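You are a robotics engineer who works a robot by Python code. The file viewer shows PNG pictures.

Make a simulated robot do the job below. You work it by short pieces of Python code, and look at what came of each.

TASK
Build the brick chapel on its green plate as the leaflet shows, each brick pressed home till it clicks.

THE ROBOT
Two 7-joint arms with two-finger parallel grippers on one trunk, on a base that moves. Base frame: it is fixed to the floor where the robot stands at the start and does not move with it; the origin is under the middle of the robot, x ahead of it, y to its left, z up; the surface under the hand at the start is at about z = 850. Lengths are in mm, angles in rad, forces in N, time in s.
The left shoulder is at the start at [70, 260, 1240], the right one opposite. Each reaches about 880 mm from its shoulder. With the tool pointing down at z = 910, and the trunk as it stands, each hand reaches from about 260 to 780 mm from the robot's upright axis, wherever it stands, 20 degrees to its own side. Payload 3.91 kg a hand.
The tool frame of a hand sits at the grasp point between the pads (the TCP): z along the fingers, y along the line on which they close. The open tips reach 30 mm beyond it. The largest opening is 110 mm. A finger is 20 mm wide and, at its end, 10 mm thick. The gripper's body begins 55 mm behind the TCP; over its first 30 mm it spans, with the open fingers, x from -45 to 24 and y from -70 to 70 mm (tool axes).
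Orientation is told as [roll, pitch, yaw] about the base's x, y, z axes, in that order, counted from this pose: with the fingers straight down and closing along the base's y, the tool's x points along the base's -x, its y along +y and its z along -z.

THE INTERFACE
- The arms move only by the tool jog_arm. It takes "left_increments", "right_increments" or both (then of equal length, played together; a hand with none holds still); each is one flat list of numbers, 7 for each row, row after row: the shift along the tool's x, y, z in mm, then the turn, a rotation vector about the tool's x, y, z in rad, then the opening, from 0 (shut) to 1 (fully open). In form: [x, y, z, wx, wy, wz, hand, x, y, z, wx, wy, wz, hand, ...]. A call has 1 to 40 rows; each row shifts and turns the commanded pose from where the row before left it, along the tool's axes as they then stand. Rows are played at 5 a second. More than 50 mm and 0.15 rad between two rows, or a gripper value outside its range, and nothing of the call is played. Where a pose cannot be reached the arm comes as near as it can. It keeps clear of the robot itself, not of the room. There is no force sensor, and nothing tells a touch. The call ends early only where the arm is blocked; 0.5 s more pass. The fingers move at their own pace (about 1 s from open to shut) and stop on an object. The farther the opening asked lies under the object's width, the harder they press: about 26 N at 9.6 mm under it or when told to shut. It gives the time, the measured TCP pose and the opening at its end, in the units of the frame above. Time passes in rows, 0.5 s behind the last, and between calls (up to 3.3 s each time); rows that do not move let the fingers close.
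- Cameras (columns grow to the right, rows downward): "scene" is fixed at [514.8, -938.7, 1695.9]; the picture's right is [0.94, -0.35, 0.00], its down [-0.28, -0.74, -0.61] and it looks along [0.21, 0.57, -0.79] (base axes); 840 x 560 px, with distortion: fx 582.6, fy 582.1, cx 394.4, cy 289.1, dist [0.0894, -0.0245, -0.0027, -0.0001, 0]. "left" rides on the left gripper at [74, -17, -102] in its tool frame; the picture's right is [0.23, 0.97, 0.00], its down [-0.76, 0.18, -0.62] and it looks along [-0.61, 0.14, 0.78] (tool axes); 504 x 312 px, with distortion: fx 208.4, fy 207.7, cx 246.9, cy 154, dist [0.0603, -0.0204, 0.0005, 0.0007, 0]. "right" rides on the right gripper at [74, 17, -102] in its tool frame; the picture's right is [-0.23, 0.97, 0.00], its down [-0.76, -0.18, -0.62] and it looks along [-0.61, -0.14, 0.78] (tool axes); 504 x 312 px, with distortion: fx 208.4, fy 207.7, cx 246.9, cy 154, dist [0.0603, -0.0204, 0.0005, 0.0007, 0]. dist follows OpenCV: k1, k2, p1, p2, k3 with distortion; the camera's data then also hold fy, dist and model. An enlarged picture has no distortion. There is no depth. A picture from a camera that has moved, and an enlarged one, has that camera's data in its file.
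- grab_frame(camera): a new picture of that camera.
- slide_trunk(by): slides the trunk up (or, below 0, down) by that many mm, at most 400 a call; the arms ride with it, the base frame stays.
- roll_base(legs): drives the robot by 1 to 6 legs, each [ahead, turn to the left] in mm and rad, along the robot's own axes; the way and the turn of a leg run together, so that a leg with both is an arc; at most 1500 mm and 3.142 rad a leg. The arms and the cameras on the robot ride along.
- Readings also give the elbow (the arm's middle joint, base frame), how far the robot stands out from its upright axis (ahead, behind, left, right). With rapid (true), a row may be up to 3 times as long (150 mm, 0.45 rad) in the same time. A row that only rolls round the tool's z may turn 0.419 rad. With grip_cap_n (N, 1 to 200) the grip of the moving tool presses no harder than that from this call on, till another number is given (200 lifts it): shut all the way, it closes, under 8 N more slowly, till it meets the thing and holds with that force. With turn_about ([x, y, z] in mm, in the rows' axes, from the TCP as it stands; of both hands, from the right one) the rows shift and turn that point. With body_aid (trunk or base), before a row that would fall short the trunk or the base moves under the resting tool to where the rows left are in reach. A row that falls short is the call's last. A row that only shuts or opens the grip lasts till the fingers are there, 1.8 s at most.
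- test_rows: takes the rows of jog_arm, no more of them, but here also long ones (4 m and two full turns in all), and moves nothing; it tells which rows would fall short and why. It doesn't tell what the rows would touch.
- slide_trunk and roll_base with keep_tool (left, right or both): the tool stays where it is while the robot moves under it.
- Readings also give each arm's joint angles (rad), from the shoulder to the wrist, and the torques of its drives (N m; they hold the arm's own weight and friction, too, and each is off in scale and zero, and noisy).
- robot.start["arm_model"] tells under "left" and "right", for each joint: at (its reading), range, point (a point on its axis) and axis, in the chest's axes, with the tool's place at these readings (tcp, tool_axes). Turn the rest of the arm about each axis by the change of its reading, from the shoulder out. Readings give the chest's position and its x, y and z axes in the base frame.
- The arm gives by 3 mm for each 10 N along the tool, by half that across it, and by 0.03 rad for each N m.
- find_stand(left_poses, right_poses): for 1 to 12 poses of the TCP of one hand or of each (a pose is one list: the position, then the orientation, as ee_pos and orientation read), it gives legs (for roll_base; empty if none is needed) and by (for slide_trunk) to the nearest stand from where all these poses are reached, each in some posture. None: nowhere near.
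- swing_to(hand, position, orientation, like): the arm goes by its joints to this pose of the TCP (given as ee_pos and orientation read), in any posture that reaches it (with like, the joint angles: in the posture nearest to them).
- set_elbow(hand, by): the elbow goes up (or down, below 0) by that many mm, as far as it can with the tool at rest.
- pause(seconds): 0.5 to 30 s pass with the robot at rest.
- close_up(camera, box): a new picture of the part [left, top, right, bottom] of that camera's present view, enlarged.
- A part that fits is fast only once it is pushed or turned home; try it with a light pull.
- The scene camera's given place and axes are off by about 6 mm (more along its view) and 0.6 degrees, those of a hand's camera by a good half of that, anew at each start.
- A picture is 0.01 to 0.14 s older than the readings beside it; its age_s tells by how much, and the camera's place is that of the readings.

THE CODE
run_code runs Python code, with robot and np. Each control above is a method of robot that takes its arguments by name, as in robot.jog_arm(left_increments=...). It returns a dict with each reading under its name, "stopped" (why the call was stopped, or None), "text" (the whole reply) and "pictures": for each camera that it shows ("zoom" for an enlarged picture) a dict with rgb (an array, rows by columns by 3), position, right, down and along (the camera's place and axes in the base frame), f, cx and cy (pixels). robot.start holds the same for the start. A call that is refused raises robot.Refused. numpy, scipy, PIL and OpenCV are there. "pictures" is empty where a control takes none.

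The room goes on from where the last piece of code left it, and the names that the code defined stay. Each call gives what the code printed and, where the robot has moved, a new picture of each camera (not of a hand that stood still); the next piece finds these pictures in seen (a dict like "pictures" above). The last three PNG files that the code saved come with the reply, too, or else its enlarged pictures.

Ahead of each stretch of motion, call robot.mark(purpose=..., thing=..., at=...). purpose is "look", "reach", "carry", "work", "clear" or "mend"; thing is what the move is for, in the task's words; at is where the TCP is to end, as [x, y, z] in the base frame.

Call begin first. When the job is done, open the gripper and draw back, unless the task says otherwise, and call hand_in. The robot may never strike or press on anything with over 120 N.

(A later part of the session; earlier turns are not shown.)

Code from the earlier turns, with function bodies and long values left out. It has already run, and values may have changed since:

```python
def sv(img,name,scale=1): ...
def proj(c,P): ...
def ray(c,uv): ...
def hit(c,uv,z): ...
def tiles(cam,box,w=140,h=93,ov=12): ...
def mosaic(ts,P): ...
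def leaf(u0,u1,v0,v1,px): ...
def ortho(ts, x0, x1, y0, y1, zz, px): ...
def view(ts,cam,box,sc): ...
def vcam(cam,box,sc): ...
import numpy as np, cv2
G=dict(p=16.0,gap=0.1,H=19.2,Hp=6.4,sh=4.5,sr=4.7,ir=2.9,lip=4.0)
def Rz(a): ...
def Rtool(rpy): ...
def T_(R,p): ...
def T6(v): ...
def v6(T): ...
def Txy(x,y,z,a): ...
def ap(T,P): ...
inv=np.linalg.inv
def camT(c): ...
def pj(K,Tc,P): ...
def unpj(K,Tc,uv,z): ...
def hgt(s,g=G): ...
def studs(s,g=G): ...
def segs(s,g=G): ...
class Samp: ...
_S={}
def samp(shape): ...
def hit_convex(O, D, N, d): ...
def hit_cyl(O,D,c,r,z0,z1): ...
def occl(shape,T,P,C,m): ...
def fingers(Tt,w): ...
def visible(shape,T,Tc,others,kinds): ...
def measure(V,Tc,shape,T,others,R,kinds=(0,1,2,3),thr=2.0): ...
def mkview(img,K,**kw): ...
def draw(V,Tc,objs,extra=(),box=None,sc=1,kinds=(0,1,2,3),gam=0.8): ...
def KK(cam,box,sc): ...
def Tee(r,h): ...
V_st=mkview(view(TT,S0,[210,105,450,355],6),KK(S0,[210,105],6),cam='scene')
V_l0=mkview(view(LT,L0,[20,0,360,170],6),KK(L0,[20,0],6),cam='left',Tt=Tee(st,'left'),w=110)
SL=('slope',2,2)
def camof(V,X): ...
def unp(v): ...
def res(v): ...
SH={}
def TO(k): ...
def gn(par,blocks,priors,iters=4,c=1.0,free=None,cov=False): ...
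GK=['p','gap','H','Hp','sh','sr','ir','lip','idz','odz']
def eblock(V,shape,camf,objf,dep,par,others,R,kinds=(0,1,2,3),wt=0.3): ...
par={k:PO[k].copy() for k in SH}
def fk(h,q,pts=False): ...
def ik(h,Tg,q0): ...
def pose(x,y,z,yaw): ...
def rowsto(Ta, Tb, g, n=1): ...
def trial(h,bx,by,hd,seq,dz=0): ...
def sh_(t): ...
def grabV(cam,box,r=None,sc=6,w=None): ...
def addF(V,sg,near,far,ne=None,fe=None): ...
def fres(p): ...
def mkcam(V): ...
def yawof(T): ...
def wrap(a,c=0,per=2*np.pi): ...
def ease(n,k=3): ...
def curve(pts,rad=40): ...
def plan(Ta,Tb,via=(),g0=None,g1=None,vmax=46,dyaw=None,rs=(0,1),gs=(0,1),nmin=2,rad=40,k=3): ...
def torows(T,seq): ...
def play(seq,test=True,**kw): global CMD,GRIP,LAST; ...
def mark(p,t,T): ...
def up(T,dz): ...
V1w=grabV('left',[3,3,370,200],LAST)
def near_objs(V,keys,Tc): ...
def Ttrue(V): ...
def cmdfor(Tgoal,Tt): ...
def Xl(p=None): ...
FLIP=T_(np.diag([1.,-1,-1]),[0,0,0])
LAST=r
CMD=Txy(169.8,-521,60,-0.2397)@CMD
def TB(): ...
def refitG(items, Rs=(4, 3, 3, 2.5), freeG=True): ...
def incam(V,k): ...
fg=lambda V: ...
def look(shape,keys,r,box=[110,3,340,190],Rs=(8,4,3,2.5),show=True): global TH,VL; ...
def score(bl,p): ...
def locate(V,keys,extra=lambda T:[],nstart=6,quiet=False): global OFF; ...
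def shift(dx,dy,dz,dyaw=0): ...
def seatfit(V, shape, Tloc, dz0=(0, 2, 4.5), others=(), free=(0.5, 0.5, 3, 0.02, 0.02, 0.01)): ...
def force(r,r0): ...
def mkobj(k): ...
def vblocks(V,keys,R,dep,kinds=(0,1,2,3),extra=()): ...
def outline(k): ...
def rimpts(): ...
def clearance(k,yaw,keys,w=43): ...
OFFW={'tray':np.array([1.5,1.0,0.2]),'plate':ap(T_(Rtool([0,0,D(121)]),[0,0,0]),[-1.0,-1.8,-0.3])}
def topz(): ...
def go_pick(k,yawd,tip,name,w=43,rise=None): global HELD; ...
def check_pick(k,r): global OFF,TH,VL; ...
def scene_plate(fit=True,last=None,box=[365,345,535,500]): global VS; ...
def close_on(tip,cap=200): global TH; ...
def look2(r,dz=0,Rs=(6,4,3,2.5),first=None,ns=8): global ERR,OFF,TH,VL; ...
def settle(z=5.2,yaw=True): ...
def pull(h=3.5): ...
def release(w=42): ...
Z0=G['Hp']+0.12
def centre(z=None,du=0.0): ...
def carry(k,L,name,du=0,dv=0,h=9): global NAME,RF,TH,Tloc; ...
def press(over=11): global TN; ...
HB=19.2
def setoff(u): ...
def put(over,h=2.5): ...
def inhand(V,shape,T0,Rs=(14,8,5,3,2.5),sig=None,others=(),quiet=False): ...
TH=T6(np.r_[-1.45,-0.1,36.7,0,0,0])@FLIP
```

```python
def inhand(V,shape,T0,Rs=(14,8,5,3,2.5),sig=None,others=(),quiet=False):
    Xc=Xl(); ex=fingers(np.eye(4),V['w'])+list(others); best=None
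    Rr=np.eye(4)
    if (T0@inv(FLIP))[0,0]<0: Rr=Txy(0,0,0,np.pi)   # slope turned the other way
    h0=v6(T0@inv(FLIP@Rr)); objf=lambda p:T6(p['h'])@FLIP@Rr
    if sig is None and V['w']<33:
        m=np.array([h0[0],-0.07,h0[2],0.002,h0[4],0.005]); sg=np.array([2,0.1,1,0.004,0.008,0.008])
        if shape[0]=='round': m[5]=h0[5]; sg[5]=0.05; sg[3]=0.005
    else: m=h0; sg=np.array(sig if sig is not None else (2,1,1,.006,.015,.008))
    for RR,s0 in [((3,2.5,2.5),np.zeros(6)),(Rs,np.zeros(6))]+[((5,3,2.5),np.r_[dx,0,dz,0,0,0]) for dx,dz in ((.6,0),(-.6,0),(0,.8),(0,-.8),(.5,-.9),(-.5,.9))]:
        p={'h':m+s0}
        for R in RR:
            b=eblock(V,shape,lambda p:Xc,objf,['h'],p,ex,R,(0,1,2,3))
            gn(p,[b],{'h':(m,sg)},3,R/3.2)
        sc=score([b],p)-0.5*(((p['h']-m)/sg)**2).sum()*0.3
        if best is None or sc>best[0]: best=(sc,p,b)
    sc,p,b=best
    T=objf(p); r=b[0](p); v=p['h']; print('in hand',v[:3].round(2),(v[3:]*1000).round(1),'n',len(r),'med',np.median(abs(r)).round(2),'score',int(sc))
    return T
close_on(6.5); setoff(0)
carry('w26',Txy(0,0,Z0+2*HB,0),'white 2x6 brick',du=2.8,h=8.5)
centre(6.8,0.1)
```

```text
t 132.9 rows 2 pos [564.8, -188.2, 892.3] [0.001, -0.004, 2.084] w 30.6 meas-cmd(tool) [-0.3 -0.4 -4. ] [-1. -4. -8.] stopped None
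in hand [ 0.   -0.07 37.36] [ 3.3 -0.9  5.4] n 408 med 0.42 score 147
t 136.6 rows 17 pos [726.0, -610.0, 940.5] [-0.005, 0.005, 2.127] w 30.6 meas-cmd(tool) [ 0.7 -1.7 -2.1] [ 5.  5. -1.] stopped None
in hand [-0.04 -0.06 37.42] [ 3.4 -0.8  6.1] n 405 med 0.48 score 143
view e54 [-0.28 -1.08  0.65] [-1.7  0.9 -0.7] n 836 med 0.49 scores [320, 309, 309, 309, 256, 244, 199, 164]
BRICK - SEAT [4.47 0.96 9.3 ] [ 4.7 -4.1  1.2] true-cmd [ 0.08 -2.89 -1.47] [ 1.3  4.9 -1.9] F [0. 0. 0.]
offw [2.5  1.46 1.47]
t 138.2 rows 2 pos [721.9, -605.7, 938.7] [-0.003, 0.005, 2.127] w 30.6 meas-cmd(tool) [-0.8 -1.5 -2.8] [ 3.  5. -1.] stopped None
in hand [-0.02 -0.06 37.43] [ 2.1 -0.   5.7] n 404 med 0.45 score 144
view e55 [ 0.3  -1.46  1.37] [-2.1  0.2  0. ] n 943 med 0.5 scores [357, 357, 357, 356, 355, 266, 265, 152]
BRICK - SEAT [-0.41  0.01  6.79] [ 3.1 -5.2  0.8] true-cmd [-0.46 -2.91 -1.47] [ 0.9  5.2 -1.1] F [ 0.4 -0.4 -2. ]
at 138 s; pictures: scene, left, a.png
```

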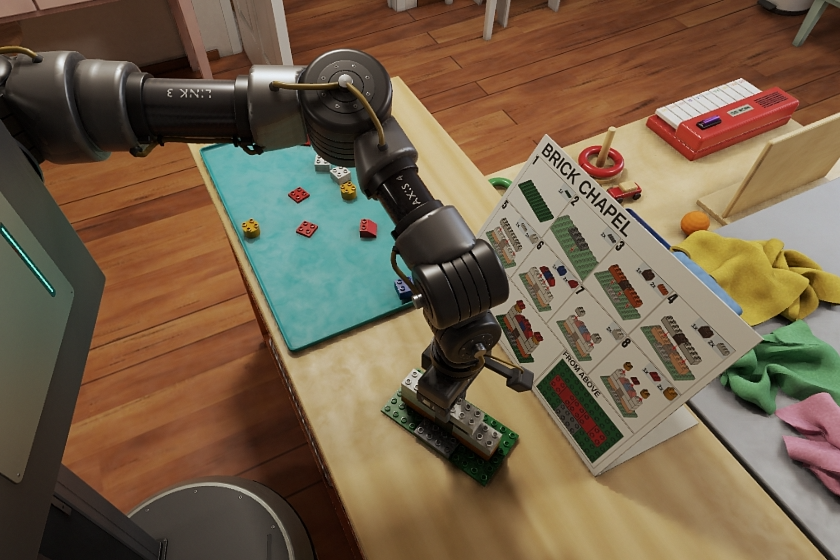

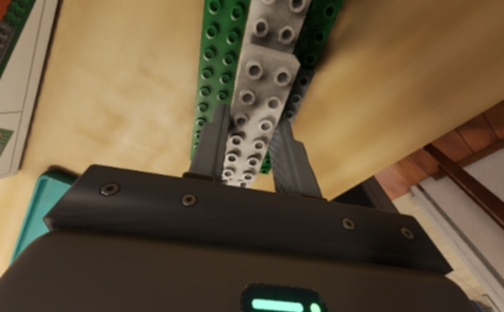

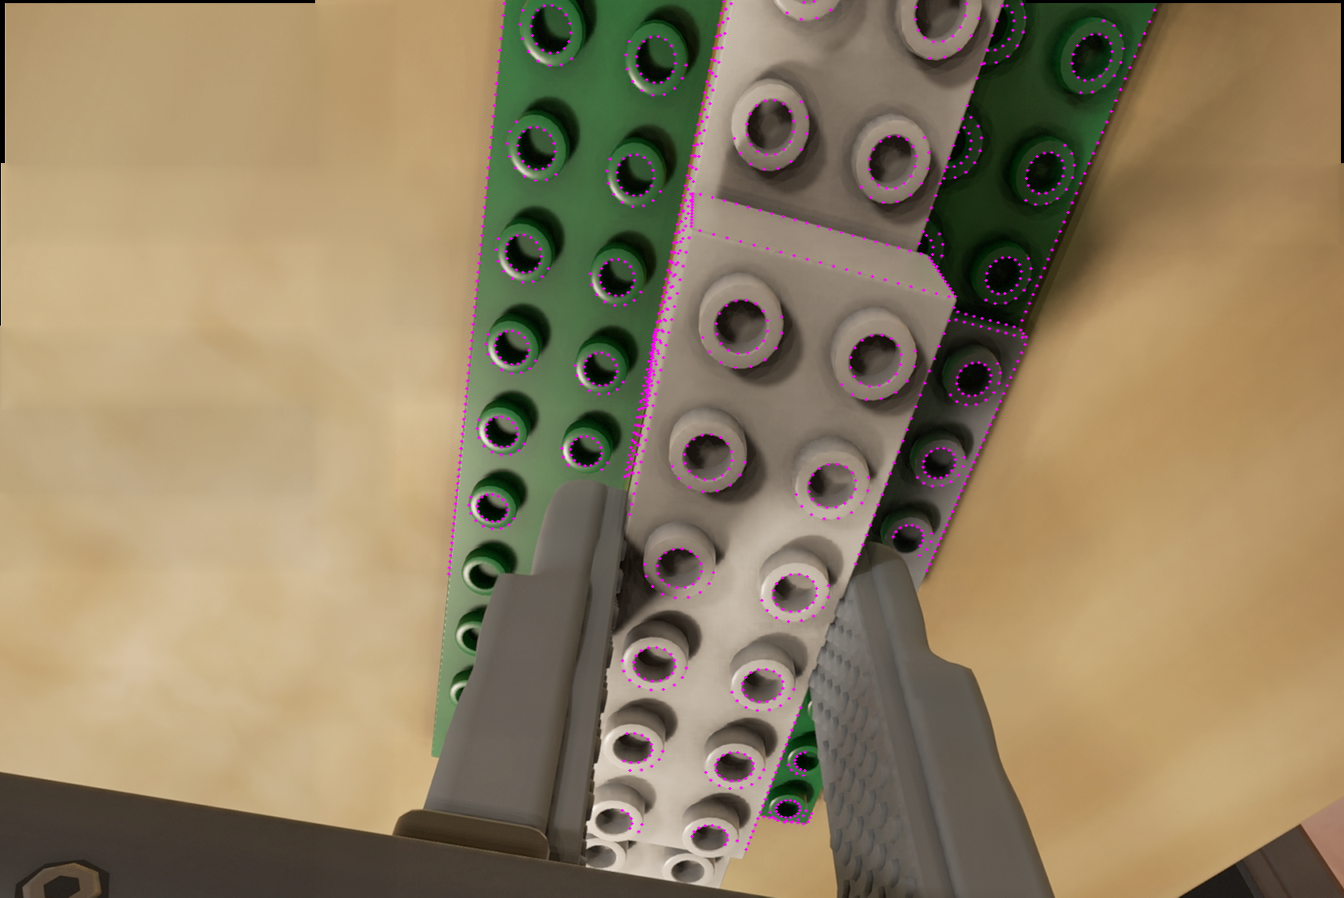

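```python
put(16)
```

```text
t 140.4 rows 10 pos [723.3, -606.2, 930.1] [-0.007, 0.005, 2.129] w 30.4 meas-cmd(tool) [ -0.   -2.4 -17. ] [ 7.  5. -3.] stopped None
in hand [-0.17 -0.05 36.1 ] [ 1.4 -7.9  9.2] n 393 med 0.41 score 139
view e56 [-0.42 -0.39  1.14] [-2.1  1.   0.8] n 906 med 0.48 scores [351, 350, 350, 350, 350, 350, 350, 349, 183, 171]
BRICK - SEAT [-0.09 -0.   -0.26] [ 6.3  1.9 -1.4] true-cmd [ -0.42  -2.79 -15.87] [ 4.9  6.  -2.4] F [ -1.2  -4.  -34.5]
t 141.3 rows 3 pos [721.5, -606.5, 933.3] [-0.001, -0.003, 2.135] w 30.4 meas-cmd(tool) [-0.7 -0.7 -1.7] [ 1. -3. -9.] stopped None
hand rose by (reading) 3.2
in hand [-0.21 -0.03 36.1 ] [ 1.8 -8.4  9.6] n 390 med 0.43 score 142
view e57 [ 0.41 -2.12  4.31] [3.4 7.6 7. ] n 901 med 0.47 scores [349, 349, 348, 348, 185, 156, 140, 61]
BRICK - SEAT [-0.09  0.   -0.23] [ 6.2  3.8 -2.1] true-cmd [-0.33 -2.83  2.6 ] [ 4.4  4.6 -2.1] F [ 0.7 -1.1 -0.3]
at 141 s; pictures: scene, left, a.png
```

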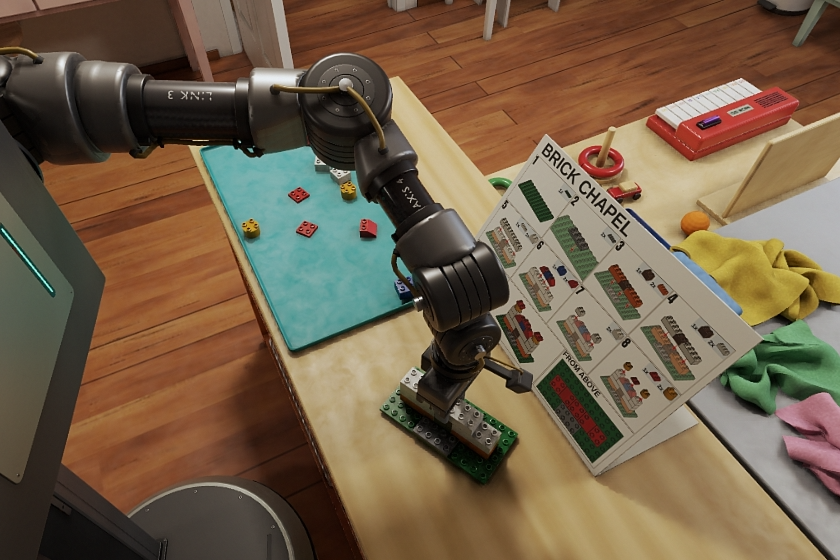

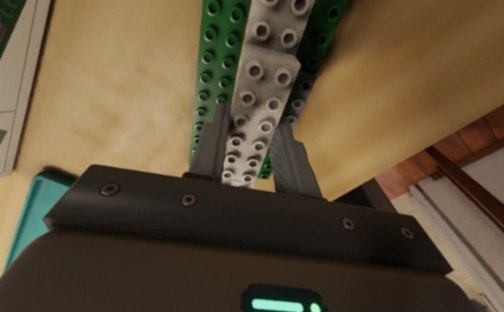

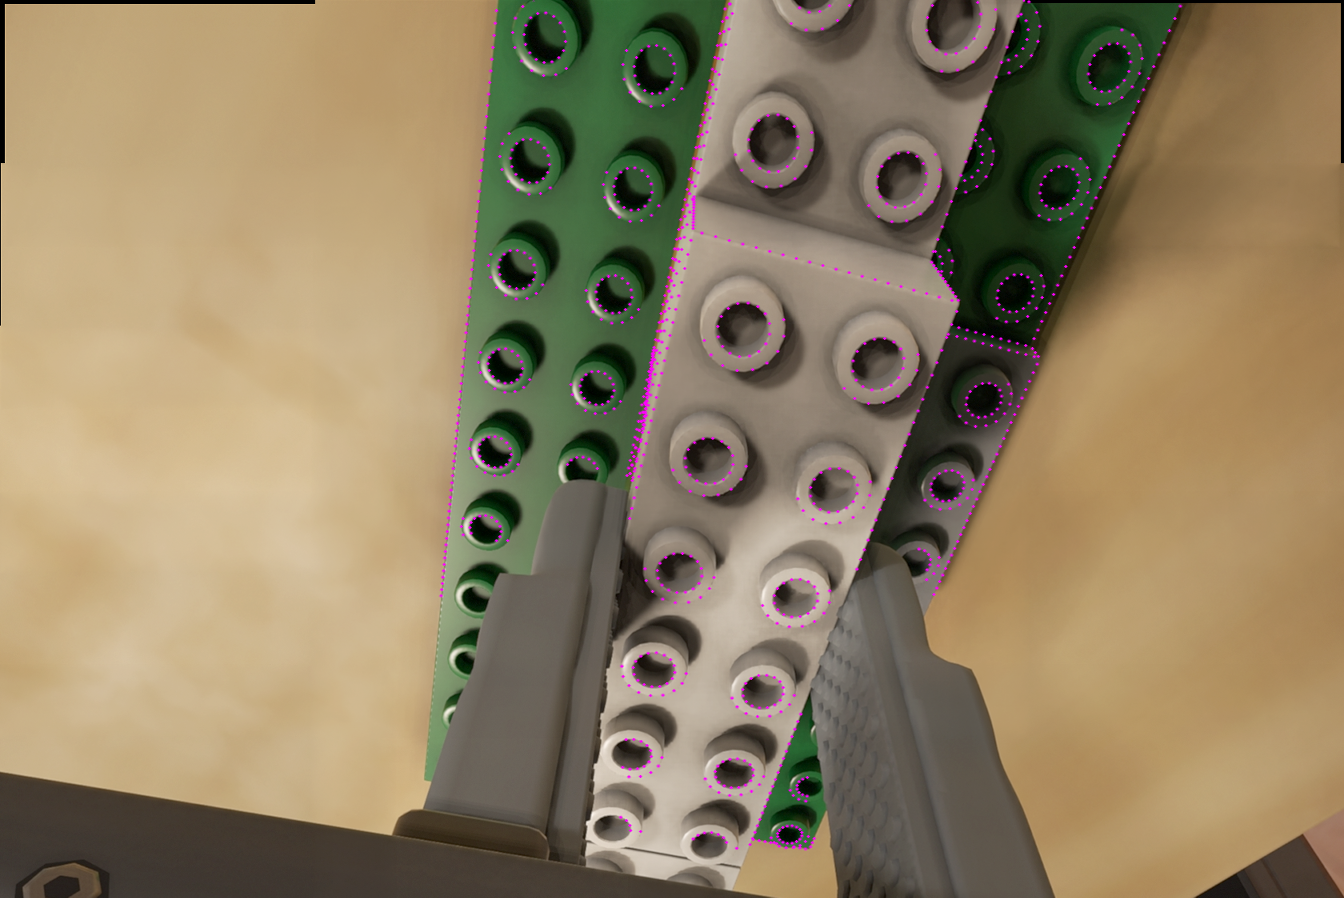

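```python
TN=up(TN,-1.0)
release()
go_pick('w22c',108.7,6,'white 2x2 brick')
scene_plate(last='w26')
```

```text
t 142.4 rows 3 pos [722.5, -605.8, 930.9] [-0.003, -0.001, 2.135] w 41.4 meas-cmd(tool) [-0.8 -1.9 -3. ] [ 3. -1. -9.] stopped None
t 146.7 rows 19 pos [733.4, -15.9, 889.0] [-0.005, 0.0, 1.904] w 42.5 meas-cmd(tool) [-1.3  1.2 -0.8] [ 5. -0. -7.] stopped None
view e58 [-1.01 -1.12 -0.62] [ 1.   3.1 -0.4] n 711 med 0.34 scores [341, 341, 341, 341, 168, 75]
in hand [ 0.53 -0.49 35.43] [-4.8 -4.7  8. ] n 251 med 0.47 score 124
offw [-0.82  2.21  1.42] tip over floor 4.78
plate [ 723.21  -604.552   -1.014] moved [-0.476  1.087  0.007] med 0.28
piece - seat [-0.01 -0.02 -0.04] [0.9 0.  0.3] score 313 sd z 0.21
at 147 s; pictures: scene, left, a.png, b.png
```

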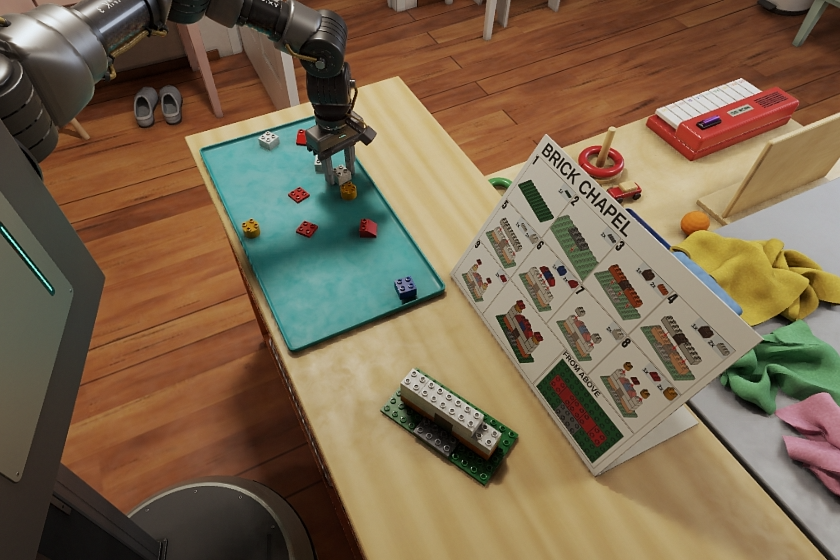

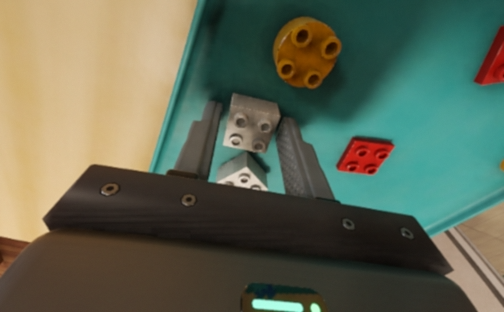

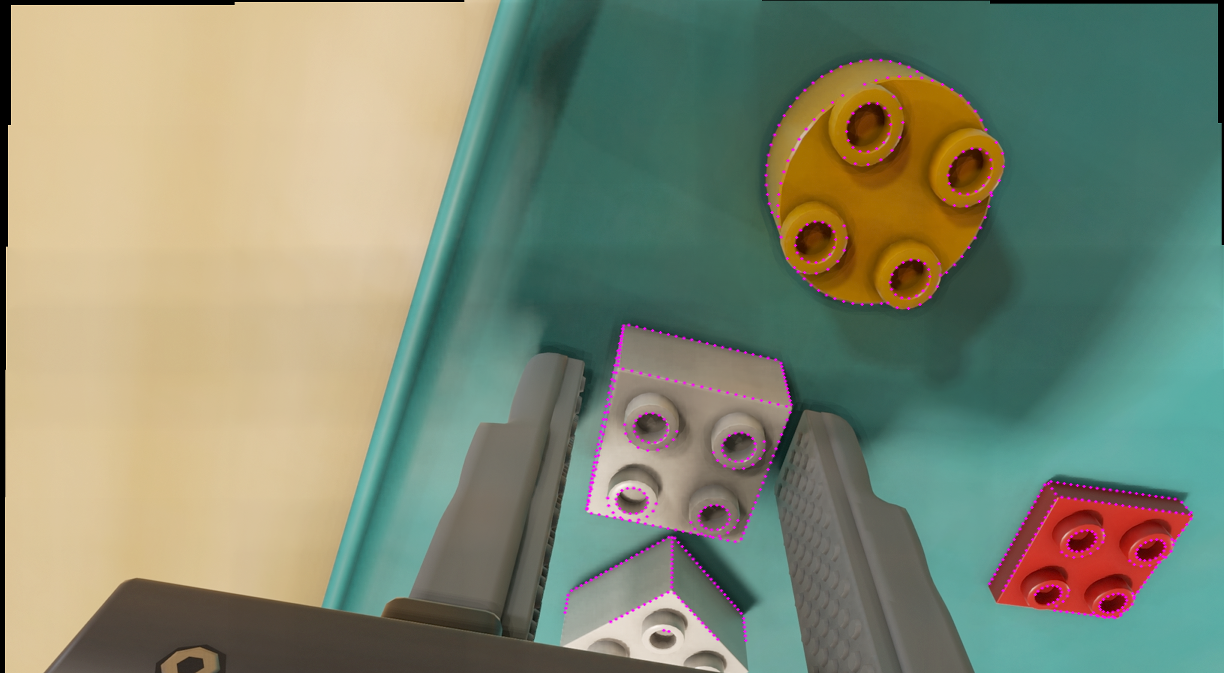

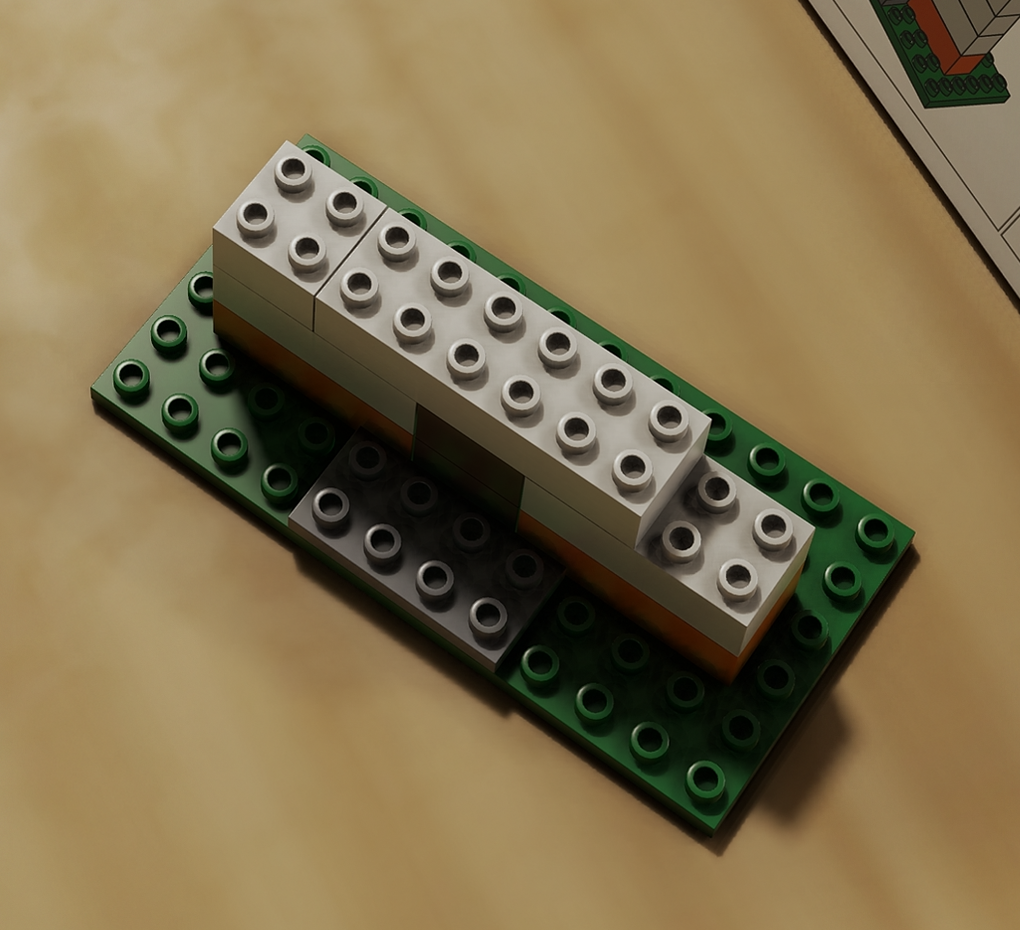

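```python
def setoff(u): OFFW['plate']=TB()[:3,:3]@np.array([-0.5+0.012*u,2.5,1.6+0.004*u])
close_on(5); setoff(64)
carry('w22c',Txy(64,0,Z0+2*HB,0),'white 2x2 brick',du=2.8,h=9)
put(9.5)
```

```text
t 147.4 rows 1 pos [733.1, -15.6, 890.8] [-0.005, 0.0, 1.904] w 30.3 meas-cmd(tool) [-1.7  1.4 -2.6] [ 5. -0. -7.] stopped None
in hand [ 0.85 -0.11 36.11] [ 0.3 -3.3 -0. ] n 191 med 0.44 score 83
t 152.6 rows 22 pos [757.7, -659.8, 937.6] [-0.003, 0.001, 2.133] w 30.3 meas-cmd(tool) [-0.4 -2.7 -1.2] [ 3.  1. -5.] stopped None
in hand [ 0.82 -0.1  36.22] [0.2 1.9 0.6] n 190 med 0.35 score 80
view e59 [-0.63 -0.41  0.3 ] [-2.2  0.6 -1.1] n 856 med 0.35 scores [388, 388, 388, 388, 388, 388, 388, 387]
BRICK - SEAT [0.95 0.94 7.56] [ 3.  -3.5  5.6] true-cmd [-1.49 -3.33 -0.53] [ 2.8  1.6 -6.2] F [0. 0. 0.]
offw [2.04 3.02 0.53]
t 154.2 rows 2 pos [755.1, -660.0, 936.4] [-0.005, 0.001, 2.135] w 30.3 meas-cmd(tool) [-0.8 -1.3 -0.8] [ 5.  1. -7.] stopped None
in hand [ 0.8  -0.07 36.27] [0.  2.7 1.4] n 191 med 0.36 score 77
view e60 [-0.32 -2.37  0.74] [-1.7  0.8  0.9] n 866 med 0.36 scores [394, 394, 394, 394, 394, 393, 230, 167]
BRICK - SEAT [0.46 0.32 6.29] [ 3.4 -4.5  4.8] true-cmd [-1.12 -3.66 -0.06] [ 3.3  1.8 -6.2] F [-0.9 -0.2  0.8]
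t 155.9 rows 8 pos [755.4, -658.7, 930.8] [-0.007, 0.001, 2.132] w 30.3 meas-cmd(tool) [ -1.3  -2.5 -11. ] [ 7.  1. -4.] stopped None
in hand [ 0.96 -0.12 36.09] [-0.   4.3  1.2] n 189 med 0.4 score 77
view e61 [ 0.1  -1.08  1.48] [-1.4  2.5 -1.1] n 810 med 0.34 scores [366, 366, 366, 366, 366, 365, 194, 185, 151, 142]
BRICK - SEAT [0.16 0.1  0.13] [ 5.6 -7.8  4. ] true-cmd [-1.18 -3.64 -9.5 ] [ 5.6  3.5 -5.2] F [ -0.2  -1.8 -19.2]
t 156.8 rows 3 pos [754.9, -659.4, 933.6] [-0.006, 0.002, 2.135] w 30.3 meas-cmd(tool) [-0.9 -1.8 -1.8] [ 6.  2. -7.] stopped None
hand rose by (reading) 2.8
in hand [ 0.95 -0.11 36.11] [0.3 4.7 1.2] n 188 med 0.4 score 78
view e62 [-0.07 -1.89  4.24] [-1.  -3.6  3.8] n 824 med 0.4 scores [368, 368, 367, 367, 345, 237, 175, 131]
BRICK - SEAT [0.12 0.11 0.14] [ 5.3 -3.1  2.1] true-cmd [-1.02 -3.67  2.45] [ 5.  -1.6 -3.3] F [-1.  -0.3  1.6]
at 157 s; pictures: scene, left, a.png
```

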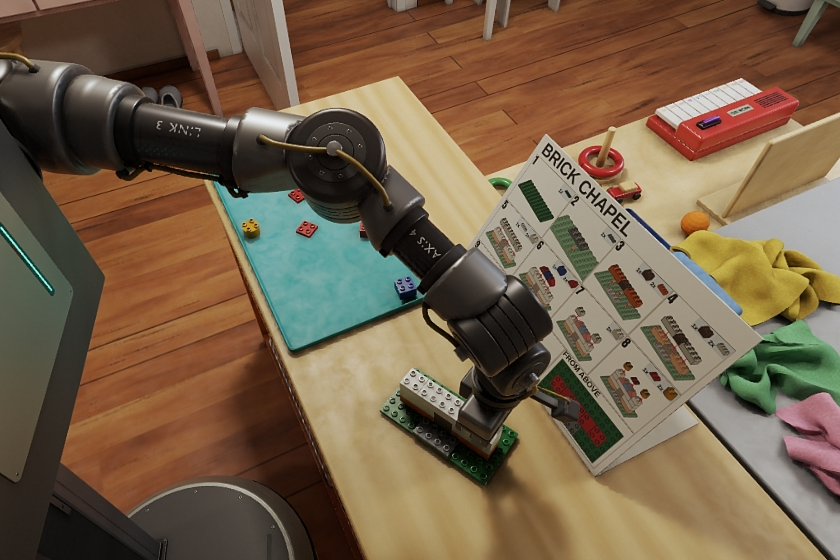

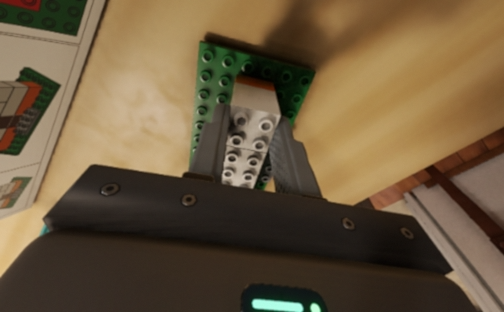

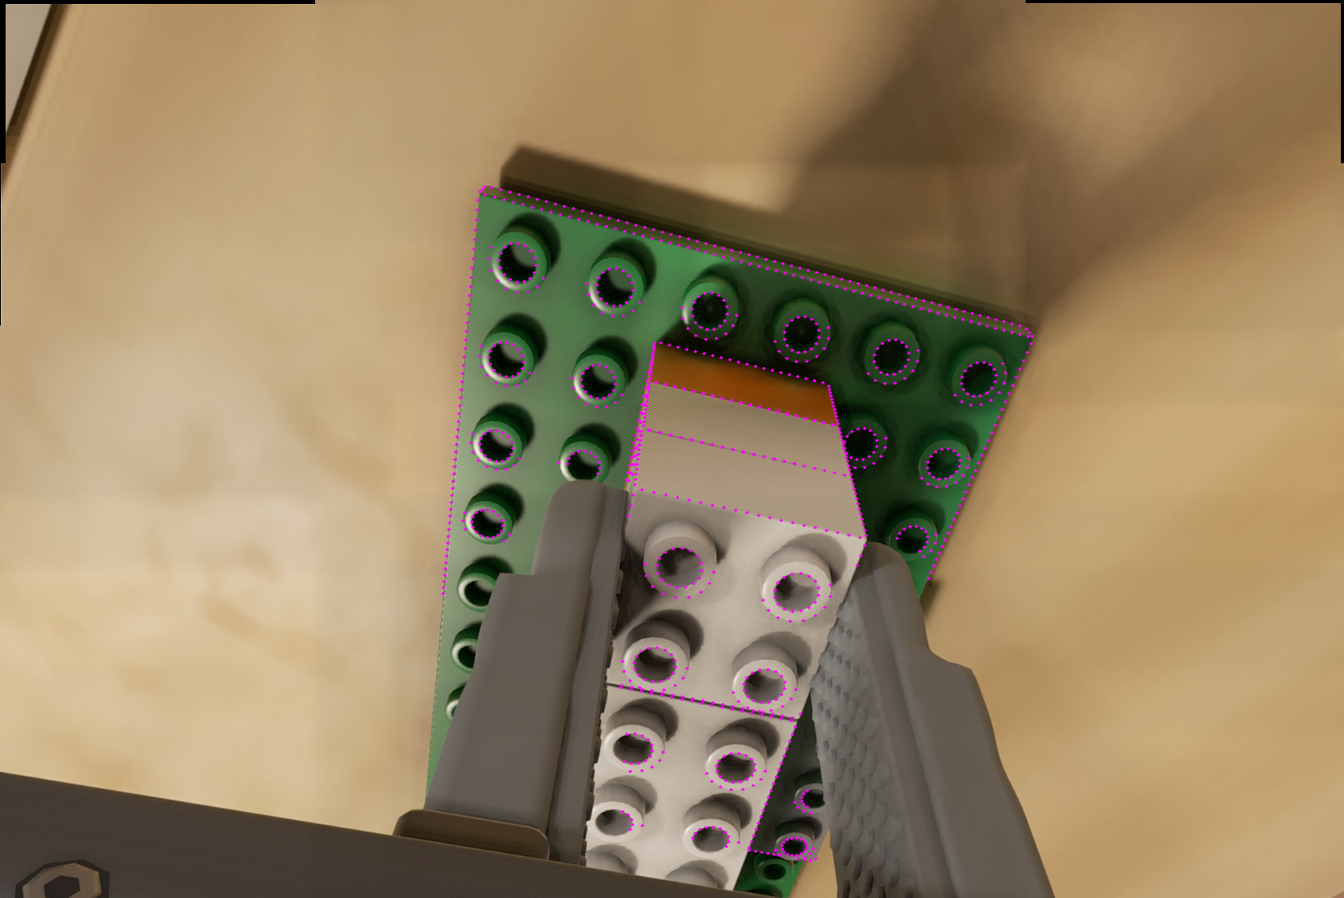

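```python
def setoff(u): OFFW['plate']=TB()[:3,:3]@np.array([-0.9+0.005*u,2.7,1.2])
release()
go_pick('slA',240.2,4.5,'red slope brick',w=42)
scene_plate(last='w22c')
```

```text
t 157.6 rows 3 pos [756.2, -659.1, 930.8] [-0.006, 0.0, 2.135] w 41.7 meas-cmd(tool) [-0.5 -3.  -1.7] [ 6. -0. -7.] stopped None
t 163.5 rows 24 pos [693.9, 128.8, 892.1] [0.0, 0.0, -2.083] w 41.7 meas-cmd(tool) [ 0.2 -3.5 -4.8] [ 0.  0. -8.] stopped None
view e63 [0.36 0.52 1.08] [-0.4  3.5 -1.7] n 585 med 0.44 scores [299, 299, 297, 222, 219, 71]
in hand [ 0.73  1.66 37.  ] [ 0.5 -5.4  8. ] n 204 med 0.34 score 117
offw [-2.32  2.02  3.77] tip over floor 6.35
plate [ 722.712 -605.034   -1.009] moved [-0.498 -0.483  0.005] med 0.31
piece - seat [ 0.03  0.01 -0.06] [ 0.3 -0.7  1.2] score 152 sd z 0.26
at 163 s; pictures: scene, left, a.png, b.png
```

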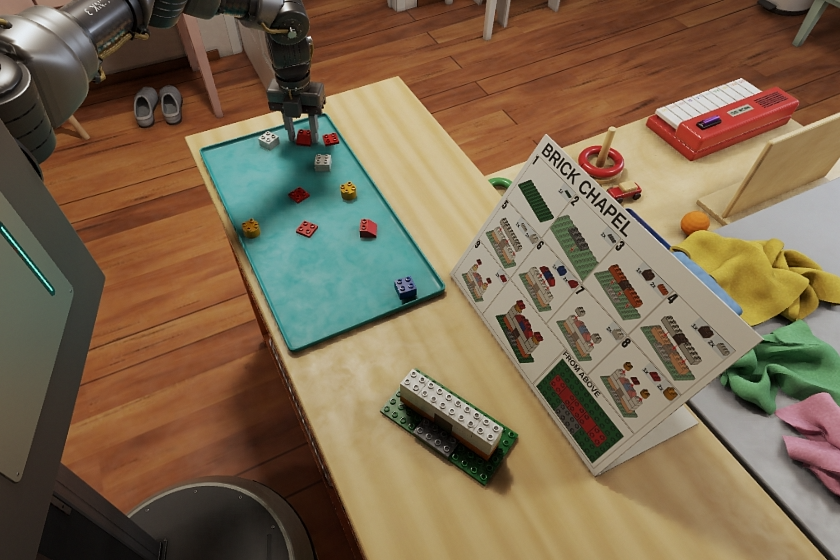

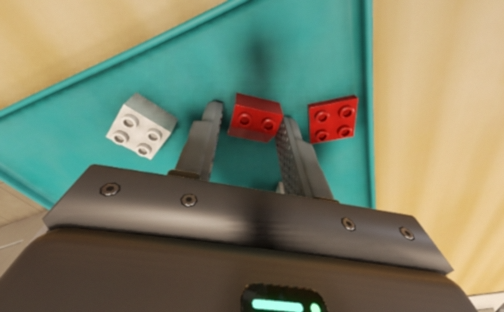

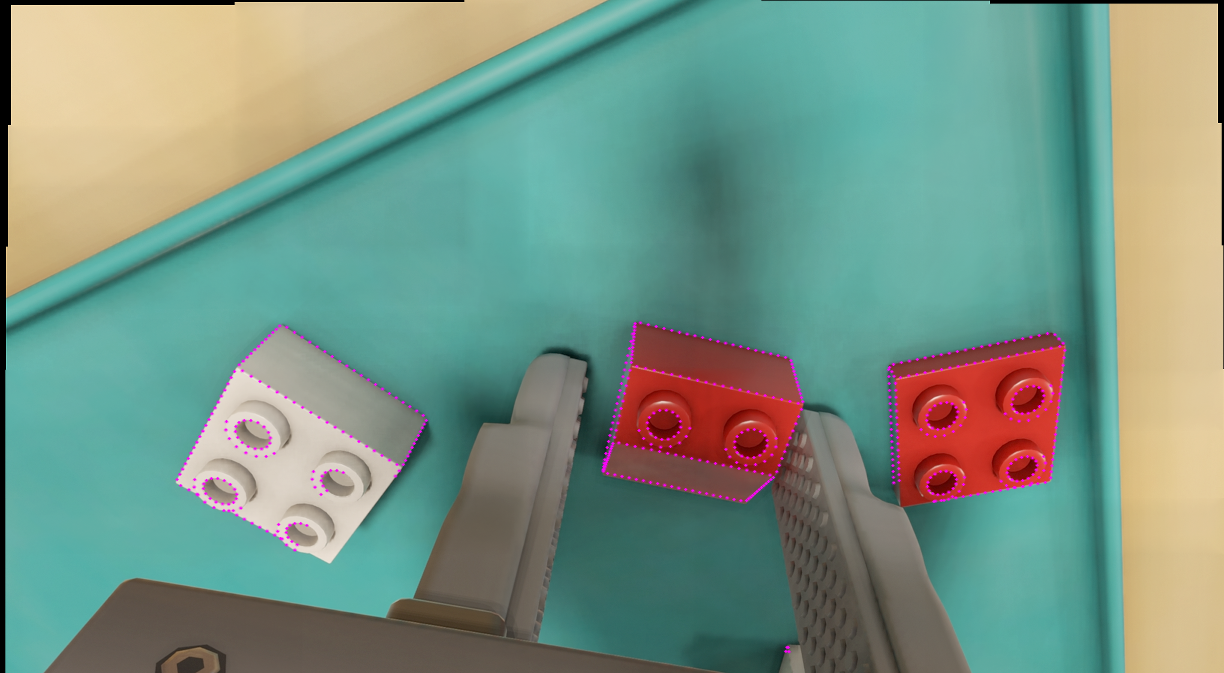

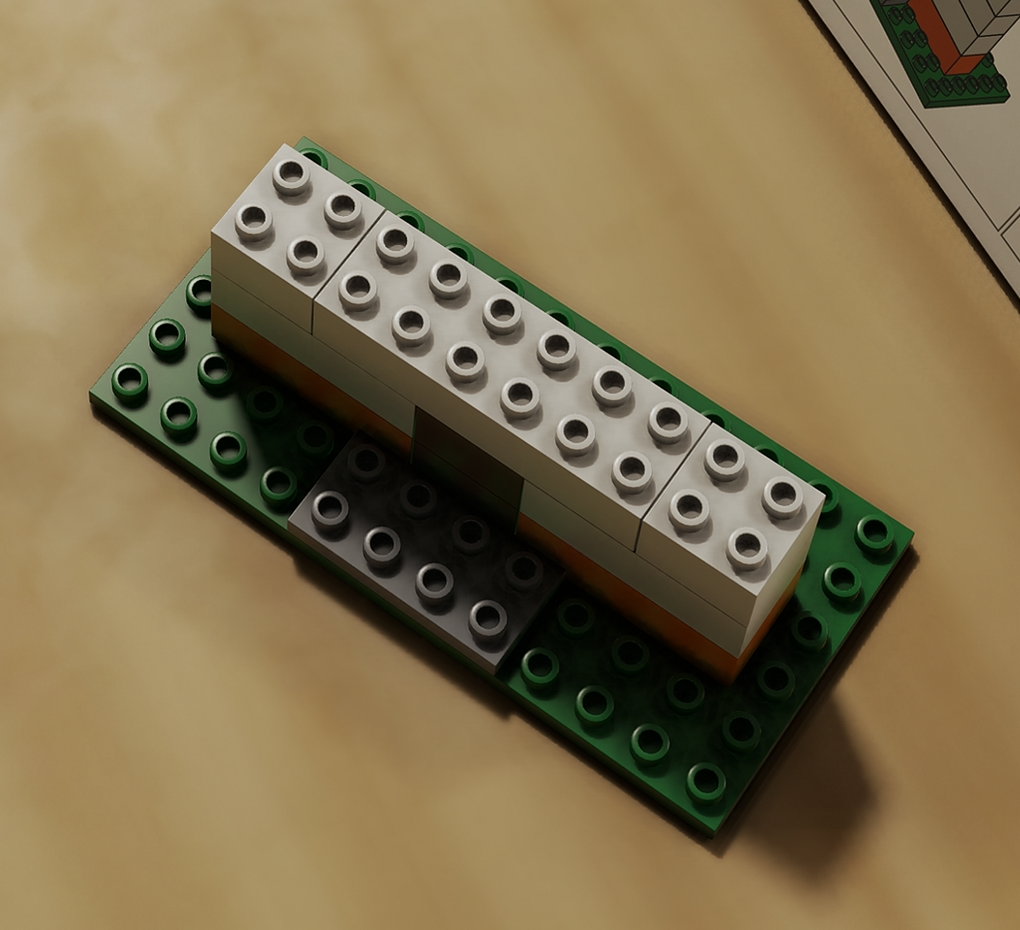

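```python
close_on(4.8); setoff(-32)
carry('slA',Txy(-32,0,Z0+3*HB,np.pi),'red slope brick',h=8.5)
put(9.5)
```

```text
t 164.5 rows 2 pos [695.3, 127.8, 888.9] [-0.002, 0.0, -2.083] w 30.7 meas-cmd(tool) [-0.7 -3.5 -3.2] [ 2. -0. -8.] stopped None
in hand [ 0.29 -0.03 34.28] [  1.7 -22.5   1.3] n 163 med 0.49 score 86
t 169.6 rows 23 pos [703.6, -576.6, 954.1] [-0.004, 0.0, 2.141] w 30.5 meas-cmd(tool) [-2.2 -1.6 -0.2] [ 4. -0. -7.] stopped None
in hand [ 0.79 -0.11 35.12] [  1.1 -20.3   2.9] n 78 med 0.69 score 32
view e64 [ 0.36 -0.78 -0.38] [-0.4  1.  -2.6] n 1243 med 0.49 scores [502, 501, 501, 500, 499, 498, 333, 296]
BRICK - SEAT [-0.68 -0.13  7.24] [ 4.6 19.3  8.1] true-cmd [-1.5 -2.3 -0.8] [ 3.6  1.  -9.6] F [0. 0. 0.]
offw [1.14 2.5  0.8 ]
t 172.3 rows 8 pos [704.8, -579.3, 953.8] [-0.011, 0.009, 2.143] w 30.8 meas-cmd(tool) [ -0.   -1.1 -16.7] [11.  9. -9.] stopped None
in hand [ 0.5  -0.12 35.57] [ -0.  -35.3   3.8] n 165 med 0.48 score 75
view e65 [-0.57 -1.2   1.3 ] [-0.7  1.2 -1.2] n 1278 med 0.5 scores [500, 499, 499, 499, 499, 498, 498, 315, 210, 70]
BRICK - SEAT [0.97 0.26 4.63] [10.2 25.2  8.1] true-cmd [ -0.57  -2.31 -15.37] [ 10.4  10.1 -10.4] F [ -1.1  -2.  -31.7]
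Traceback (most recent call last):
  File "code59", line 4, in <module>
    put(9.5)
    ~~~^^^^^
  File "code52", line 6, in put
    assert abs(ERR[2])<0.6 and np.hypot(*ERR[:2])<0.5, 'not home'
           ^^^^^^^^^^^^^^^^^^^^^^^^^^^^^^^^^^^^^^^^^^
AssertionError: not home
at 172 s; pictures: scene, left, a.png
```

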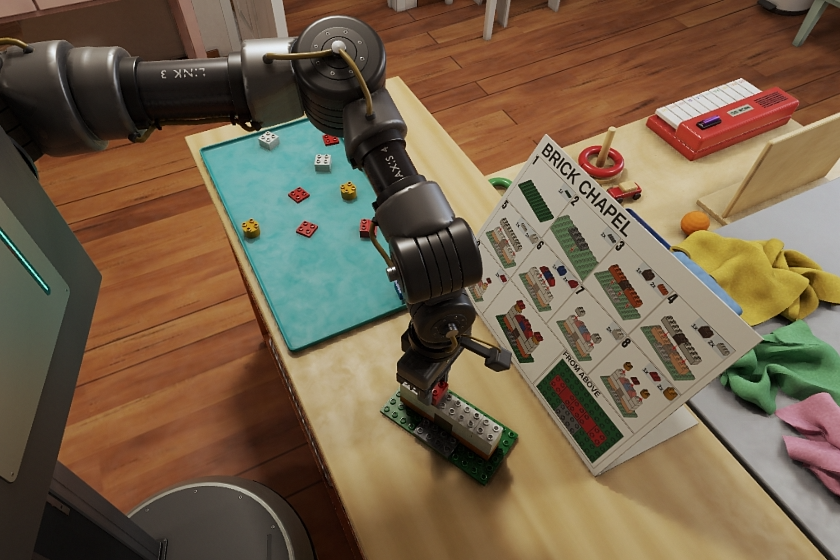

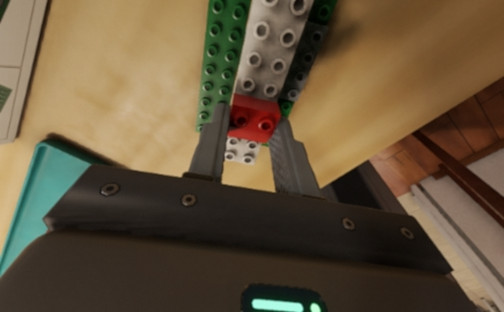

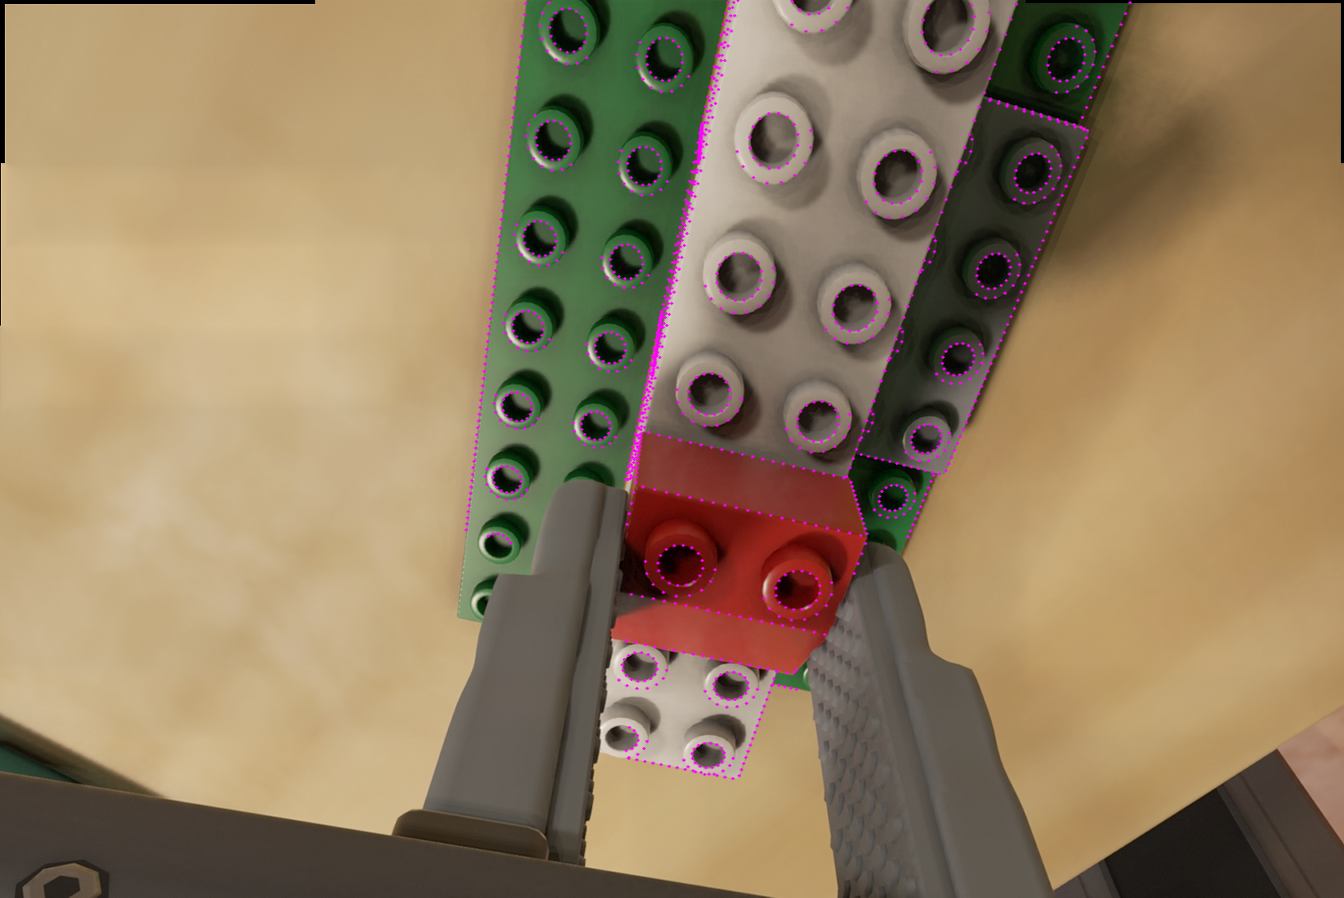

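```python
VP1=VL; THp=TH.copy()
mark('mend','red slope brick',up(Ttrue(VL),2))
T0_=CMD.copy()
r=play([(up(T0_,6),0),(up(T0_,12),0),(up(T0_,16.3),0)]); r=robot.pause(seconds=0.6); LAST=r
# lip height from the tray views
p={'G':np.array([G[k] for k in GK])}
items=[(V1w,'slA'),(V_st,'slA'),(V_st,'slB'),(V_l0,'slA')]
for i in range(4): p['o%d'%i]=np.zeros(3)
for R in (4,3,2.5):
    bl=[]
    for i,(V,k) in enumerate(items):
        Tk=Txy(par[k][0],par[k][1],par['zt'][0],par[k][2]); Tc=mkcam(V)(par)
        bl.append(eblock(V,SL,lambda p,Tc=Tc:Tc,lambda p,Tk=Tk,i=i:Tk@Txy(p['o%d'%i][0],p['o%d'%i][1],0,p['o%d'%i][2]),['o%d'%i,'G'],p,[],R))
    sg=np.full(10,1e-4); sg[7]=2
    sd=gn(p,bl,{'G':(p['G'].copy(),sg)},3,R/3,cov=True); G['lip']=p['G'][7]; _S.clear(); print(G['lip'],sd['G'][7])
V=grabV('left',[100,3,380,190],r)
Xc=Xl(); out=[]
for pit in (-0.06,-0.04,-0.02,0,0.02):
  for x,z_ in ((0.5,35.5),(0,34.5),(1,35),(0,36)):
    p={'h':np.r_[x,-0.08,z_,0.002,pit,0.004]}; m=p['h'].copy(); objf=lambda p:T6(p['h'])@FLIP@Txy(0,0,0,np.pi)
    for R in (6,4,3,2.5):
        b=eblock(V,SL,lambda p:Xc,objf,['h'],p,fingers(np.eye(4),V['w']),R); gn(p,[b],{'h':(m,[2,.1,2,.004,.05,.008])},3,R/3.2)
    out.append((round(score([b],p),1),p['h']))
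out.sort(key=lambda a:-a[0])
for s_,h in out[:8]: print(s_,h[:3].round(2),(h[3:]*1000).round(1))
TH=T6(out[0][1])@FLIP@Txy(0,0,0,np.pi)
sv(draw(V,Xc,[(SL,TH)],fingers(np.eye(4),V['w']),box=[700,480,1150,900],sc=3,gam=0.7),'b.png')
```

```text
t 173.9 rows 3 pos [705.3, -578.7, 956.0] [-0.003, -0.001, 2.142] w 30.4 meas-cmd(tool) [-0.2 -1.8 -2.6] [ 3. -1. -8.] stopped None
7.033450623071158 0.1026058026053002
7.07053365479757 0.10368371818704161
7.086784777869835 0.1050574609904128
79.3 [ 0.53 -0.09 36.25] [  1.2 -20.6   3.8]
79.3 [ 0.54 -0.09 36.23] [  1.2 -20.6   3.9]
79.2 [ 0.53 -0.09 36.25] [  1.2 -20.8   3.9]
79.2 [ 0.53 -0.09 36.25] [  1.1 -20.7   3.9]
79.2 [ 0.55 -0.09 36.23] [  1.2 -20.4   3.8]
79.1 [ 0.54 -0.09 36.23] [  1.3 -20.3   3.8]
79.0 [ 0.54 -0.09 36.23] [  1.2 -20.7   3.9]
79.0 [ 0.54 -0.09 36.23] [  1.2 -20.6   3.9]
at 175 s; pictures: scene, b.png
```

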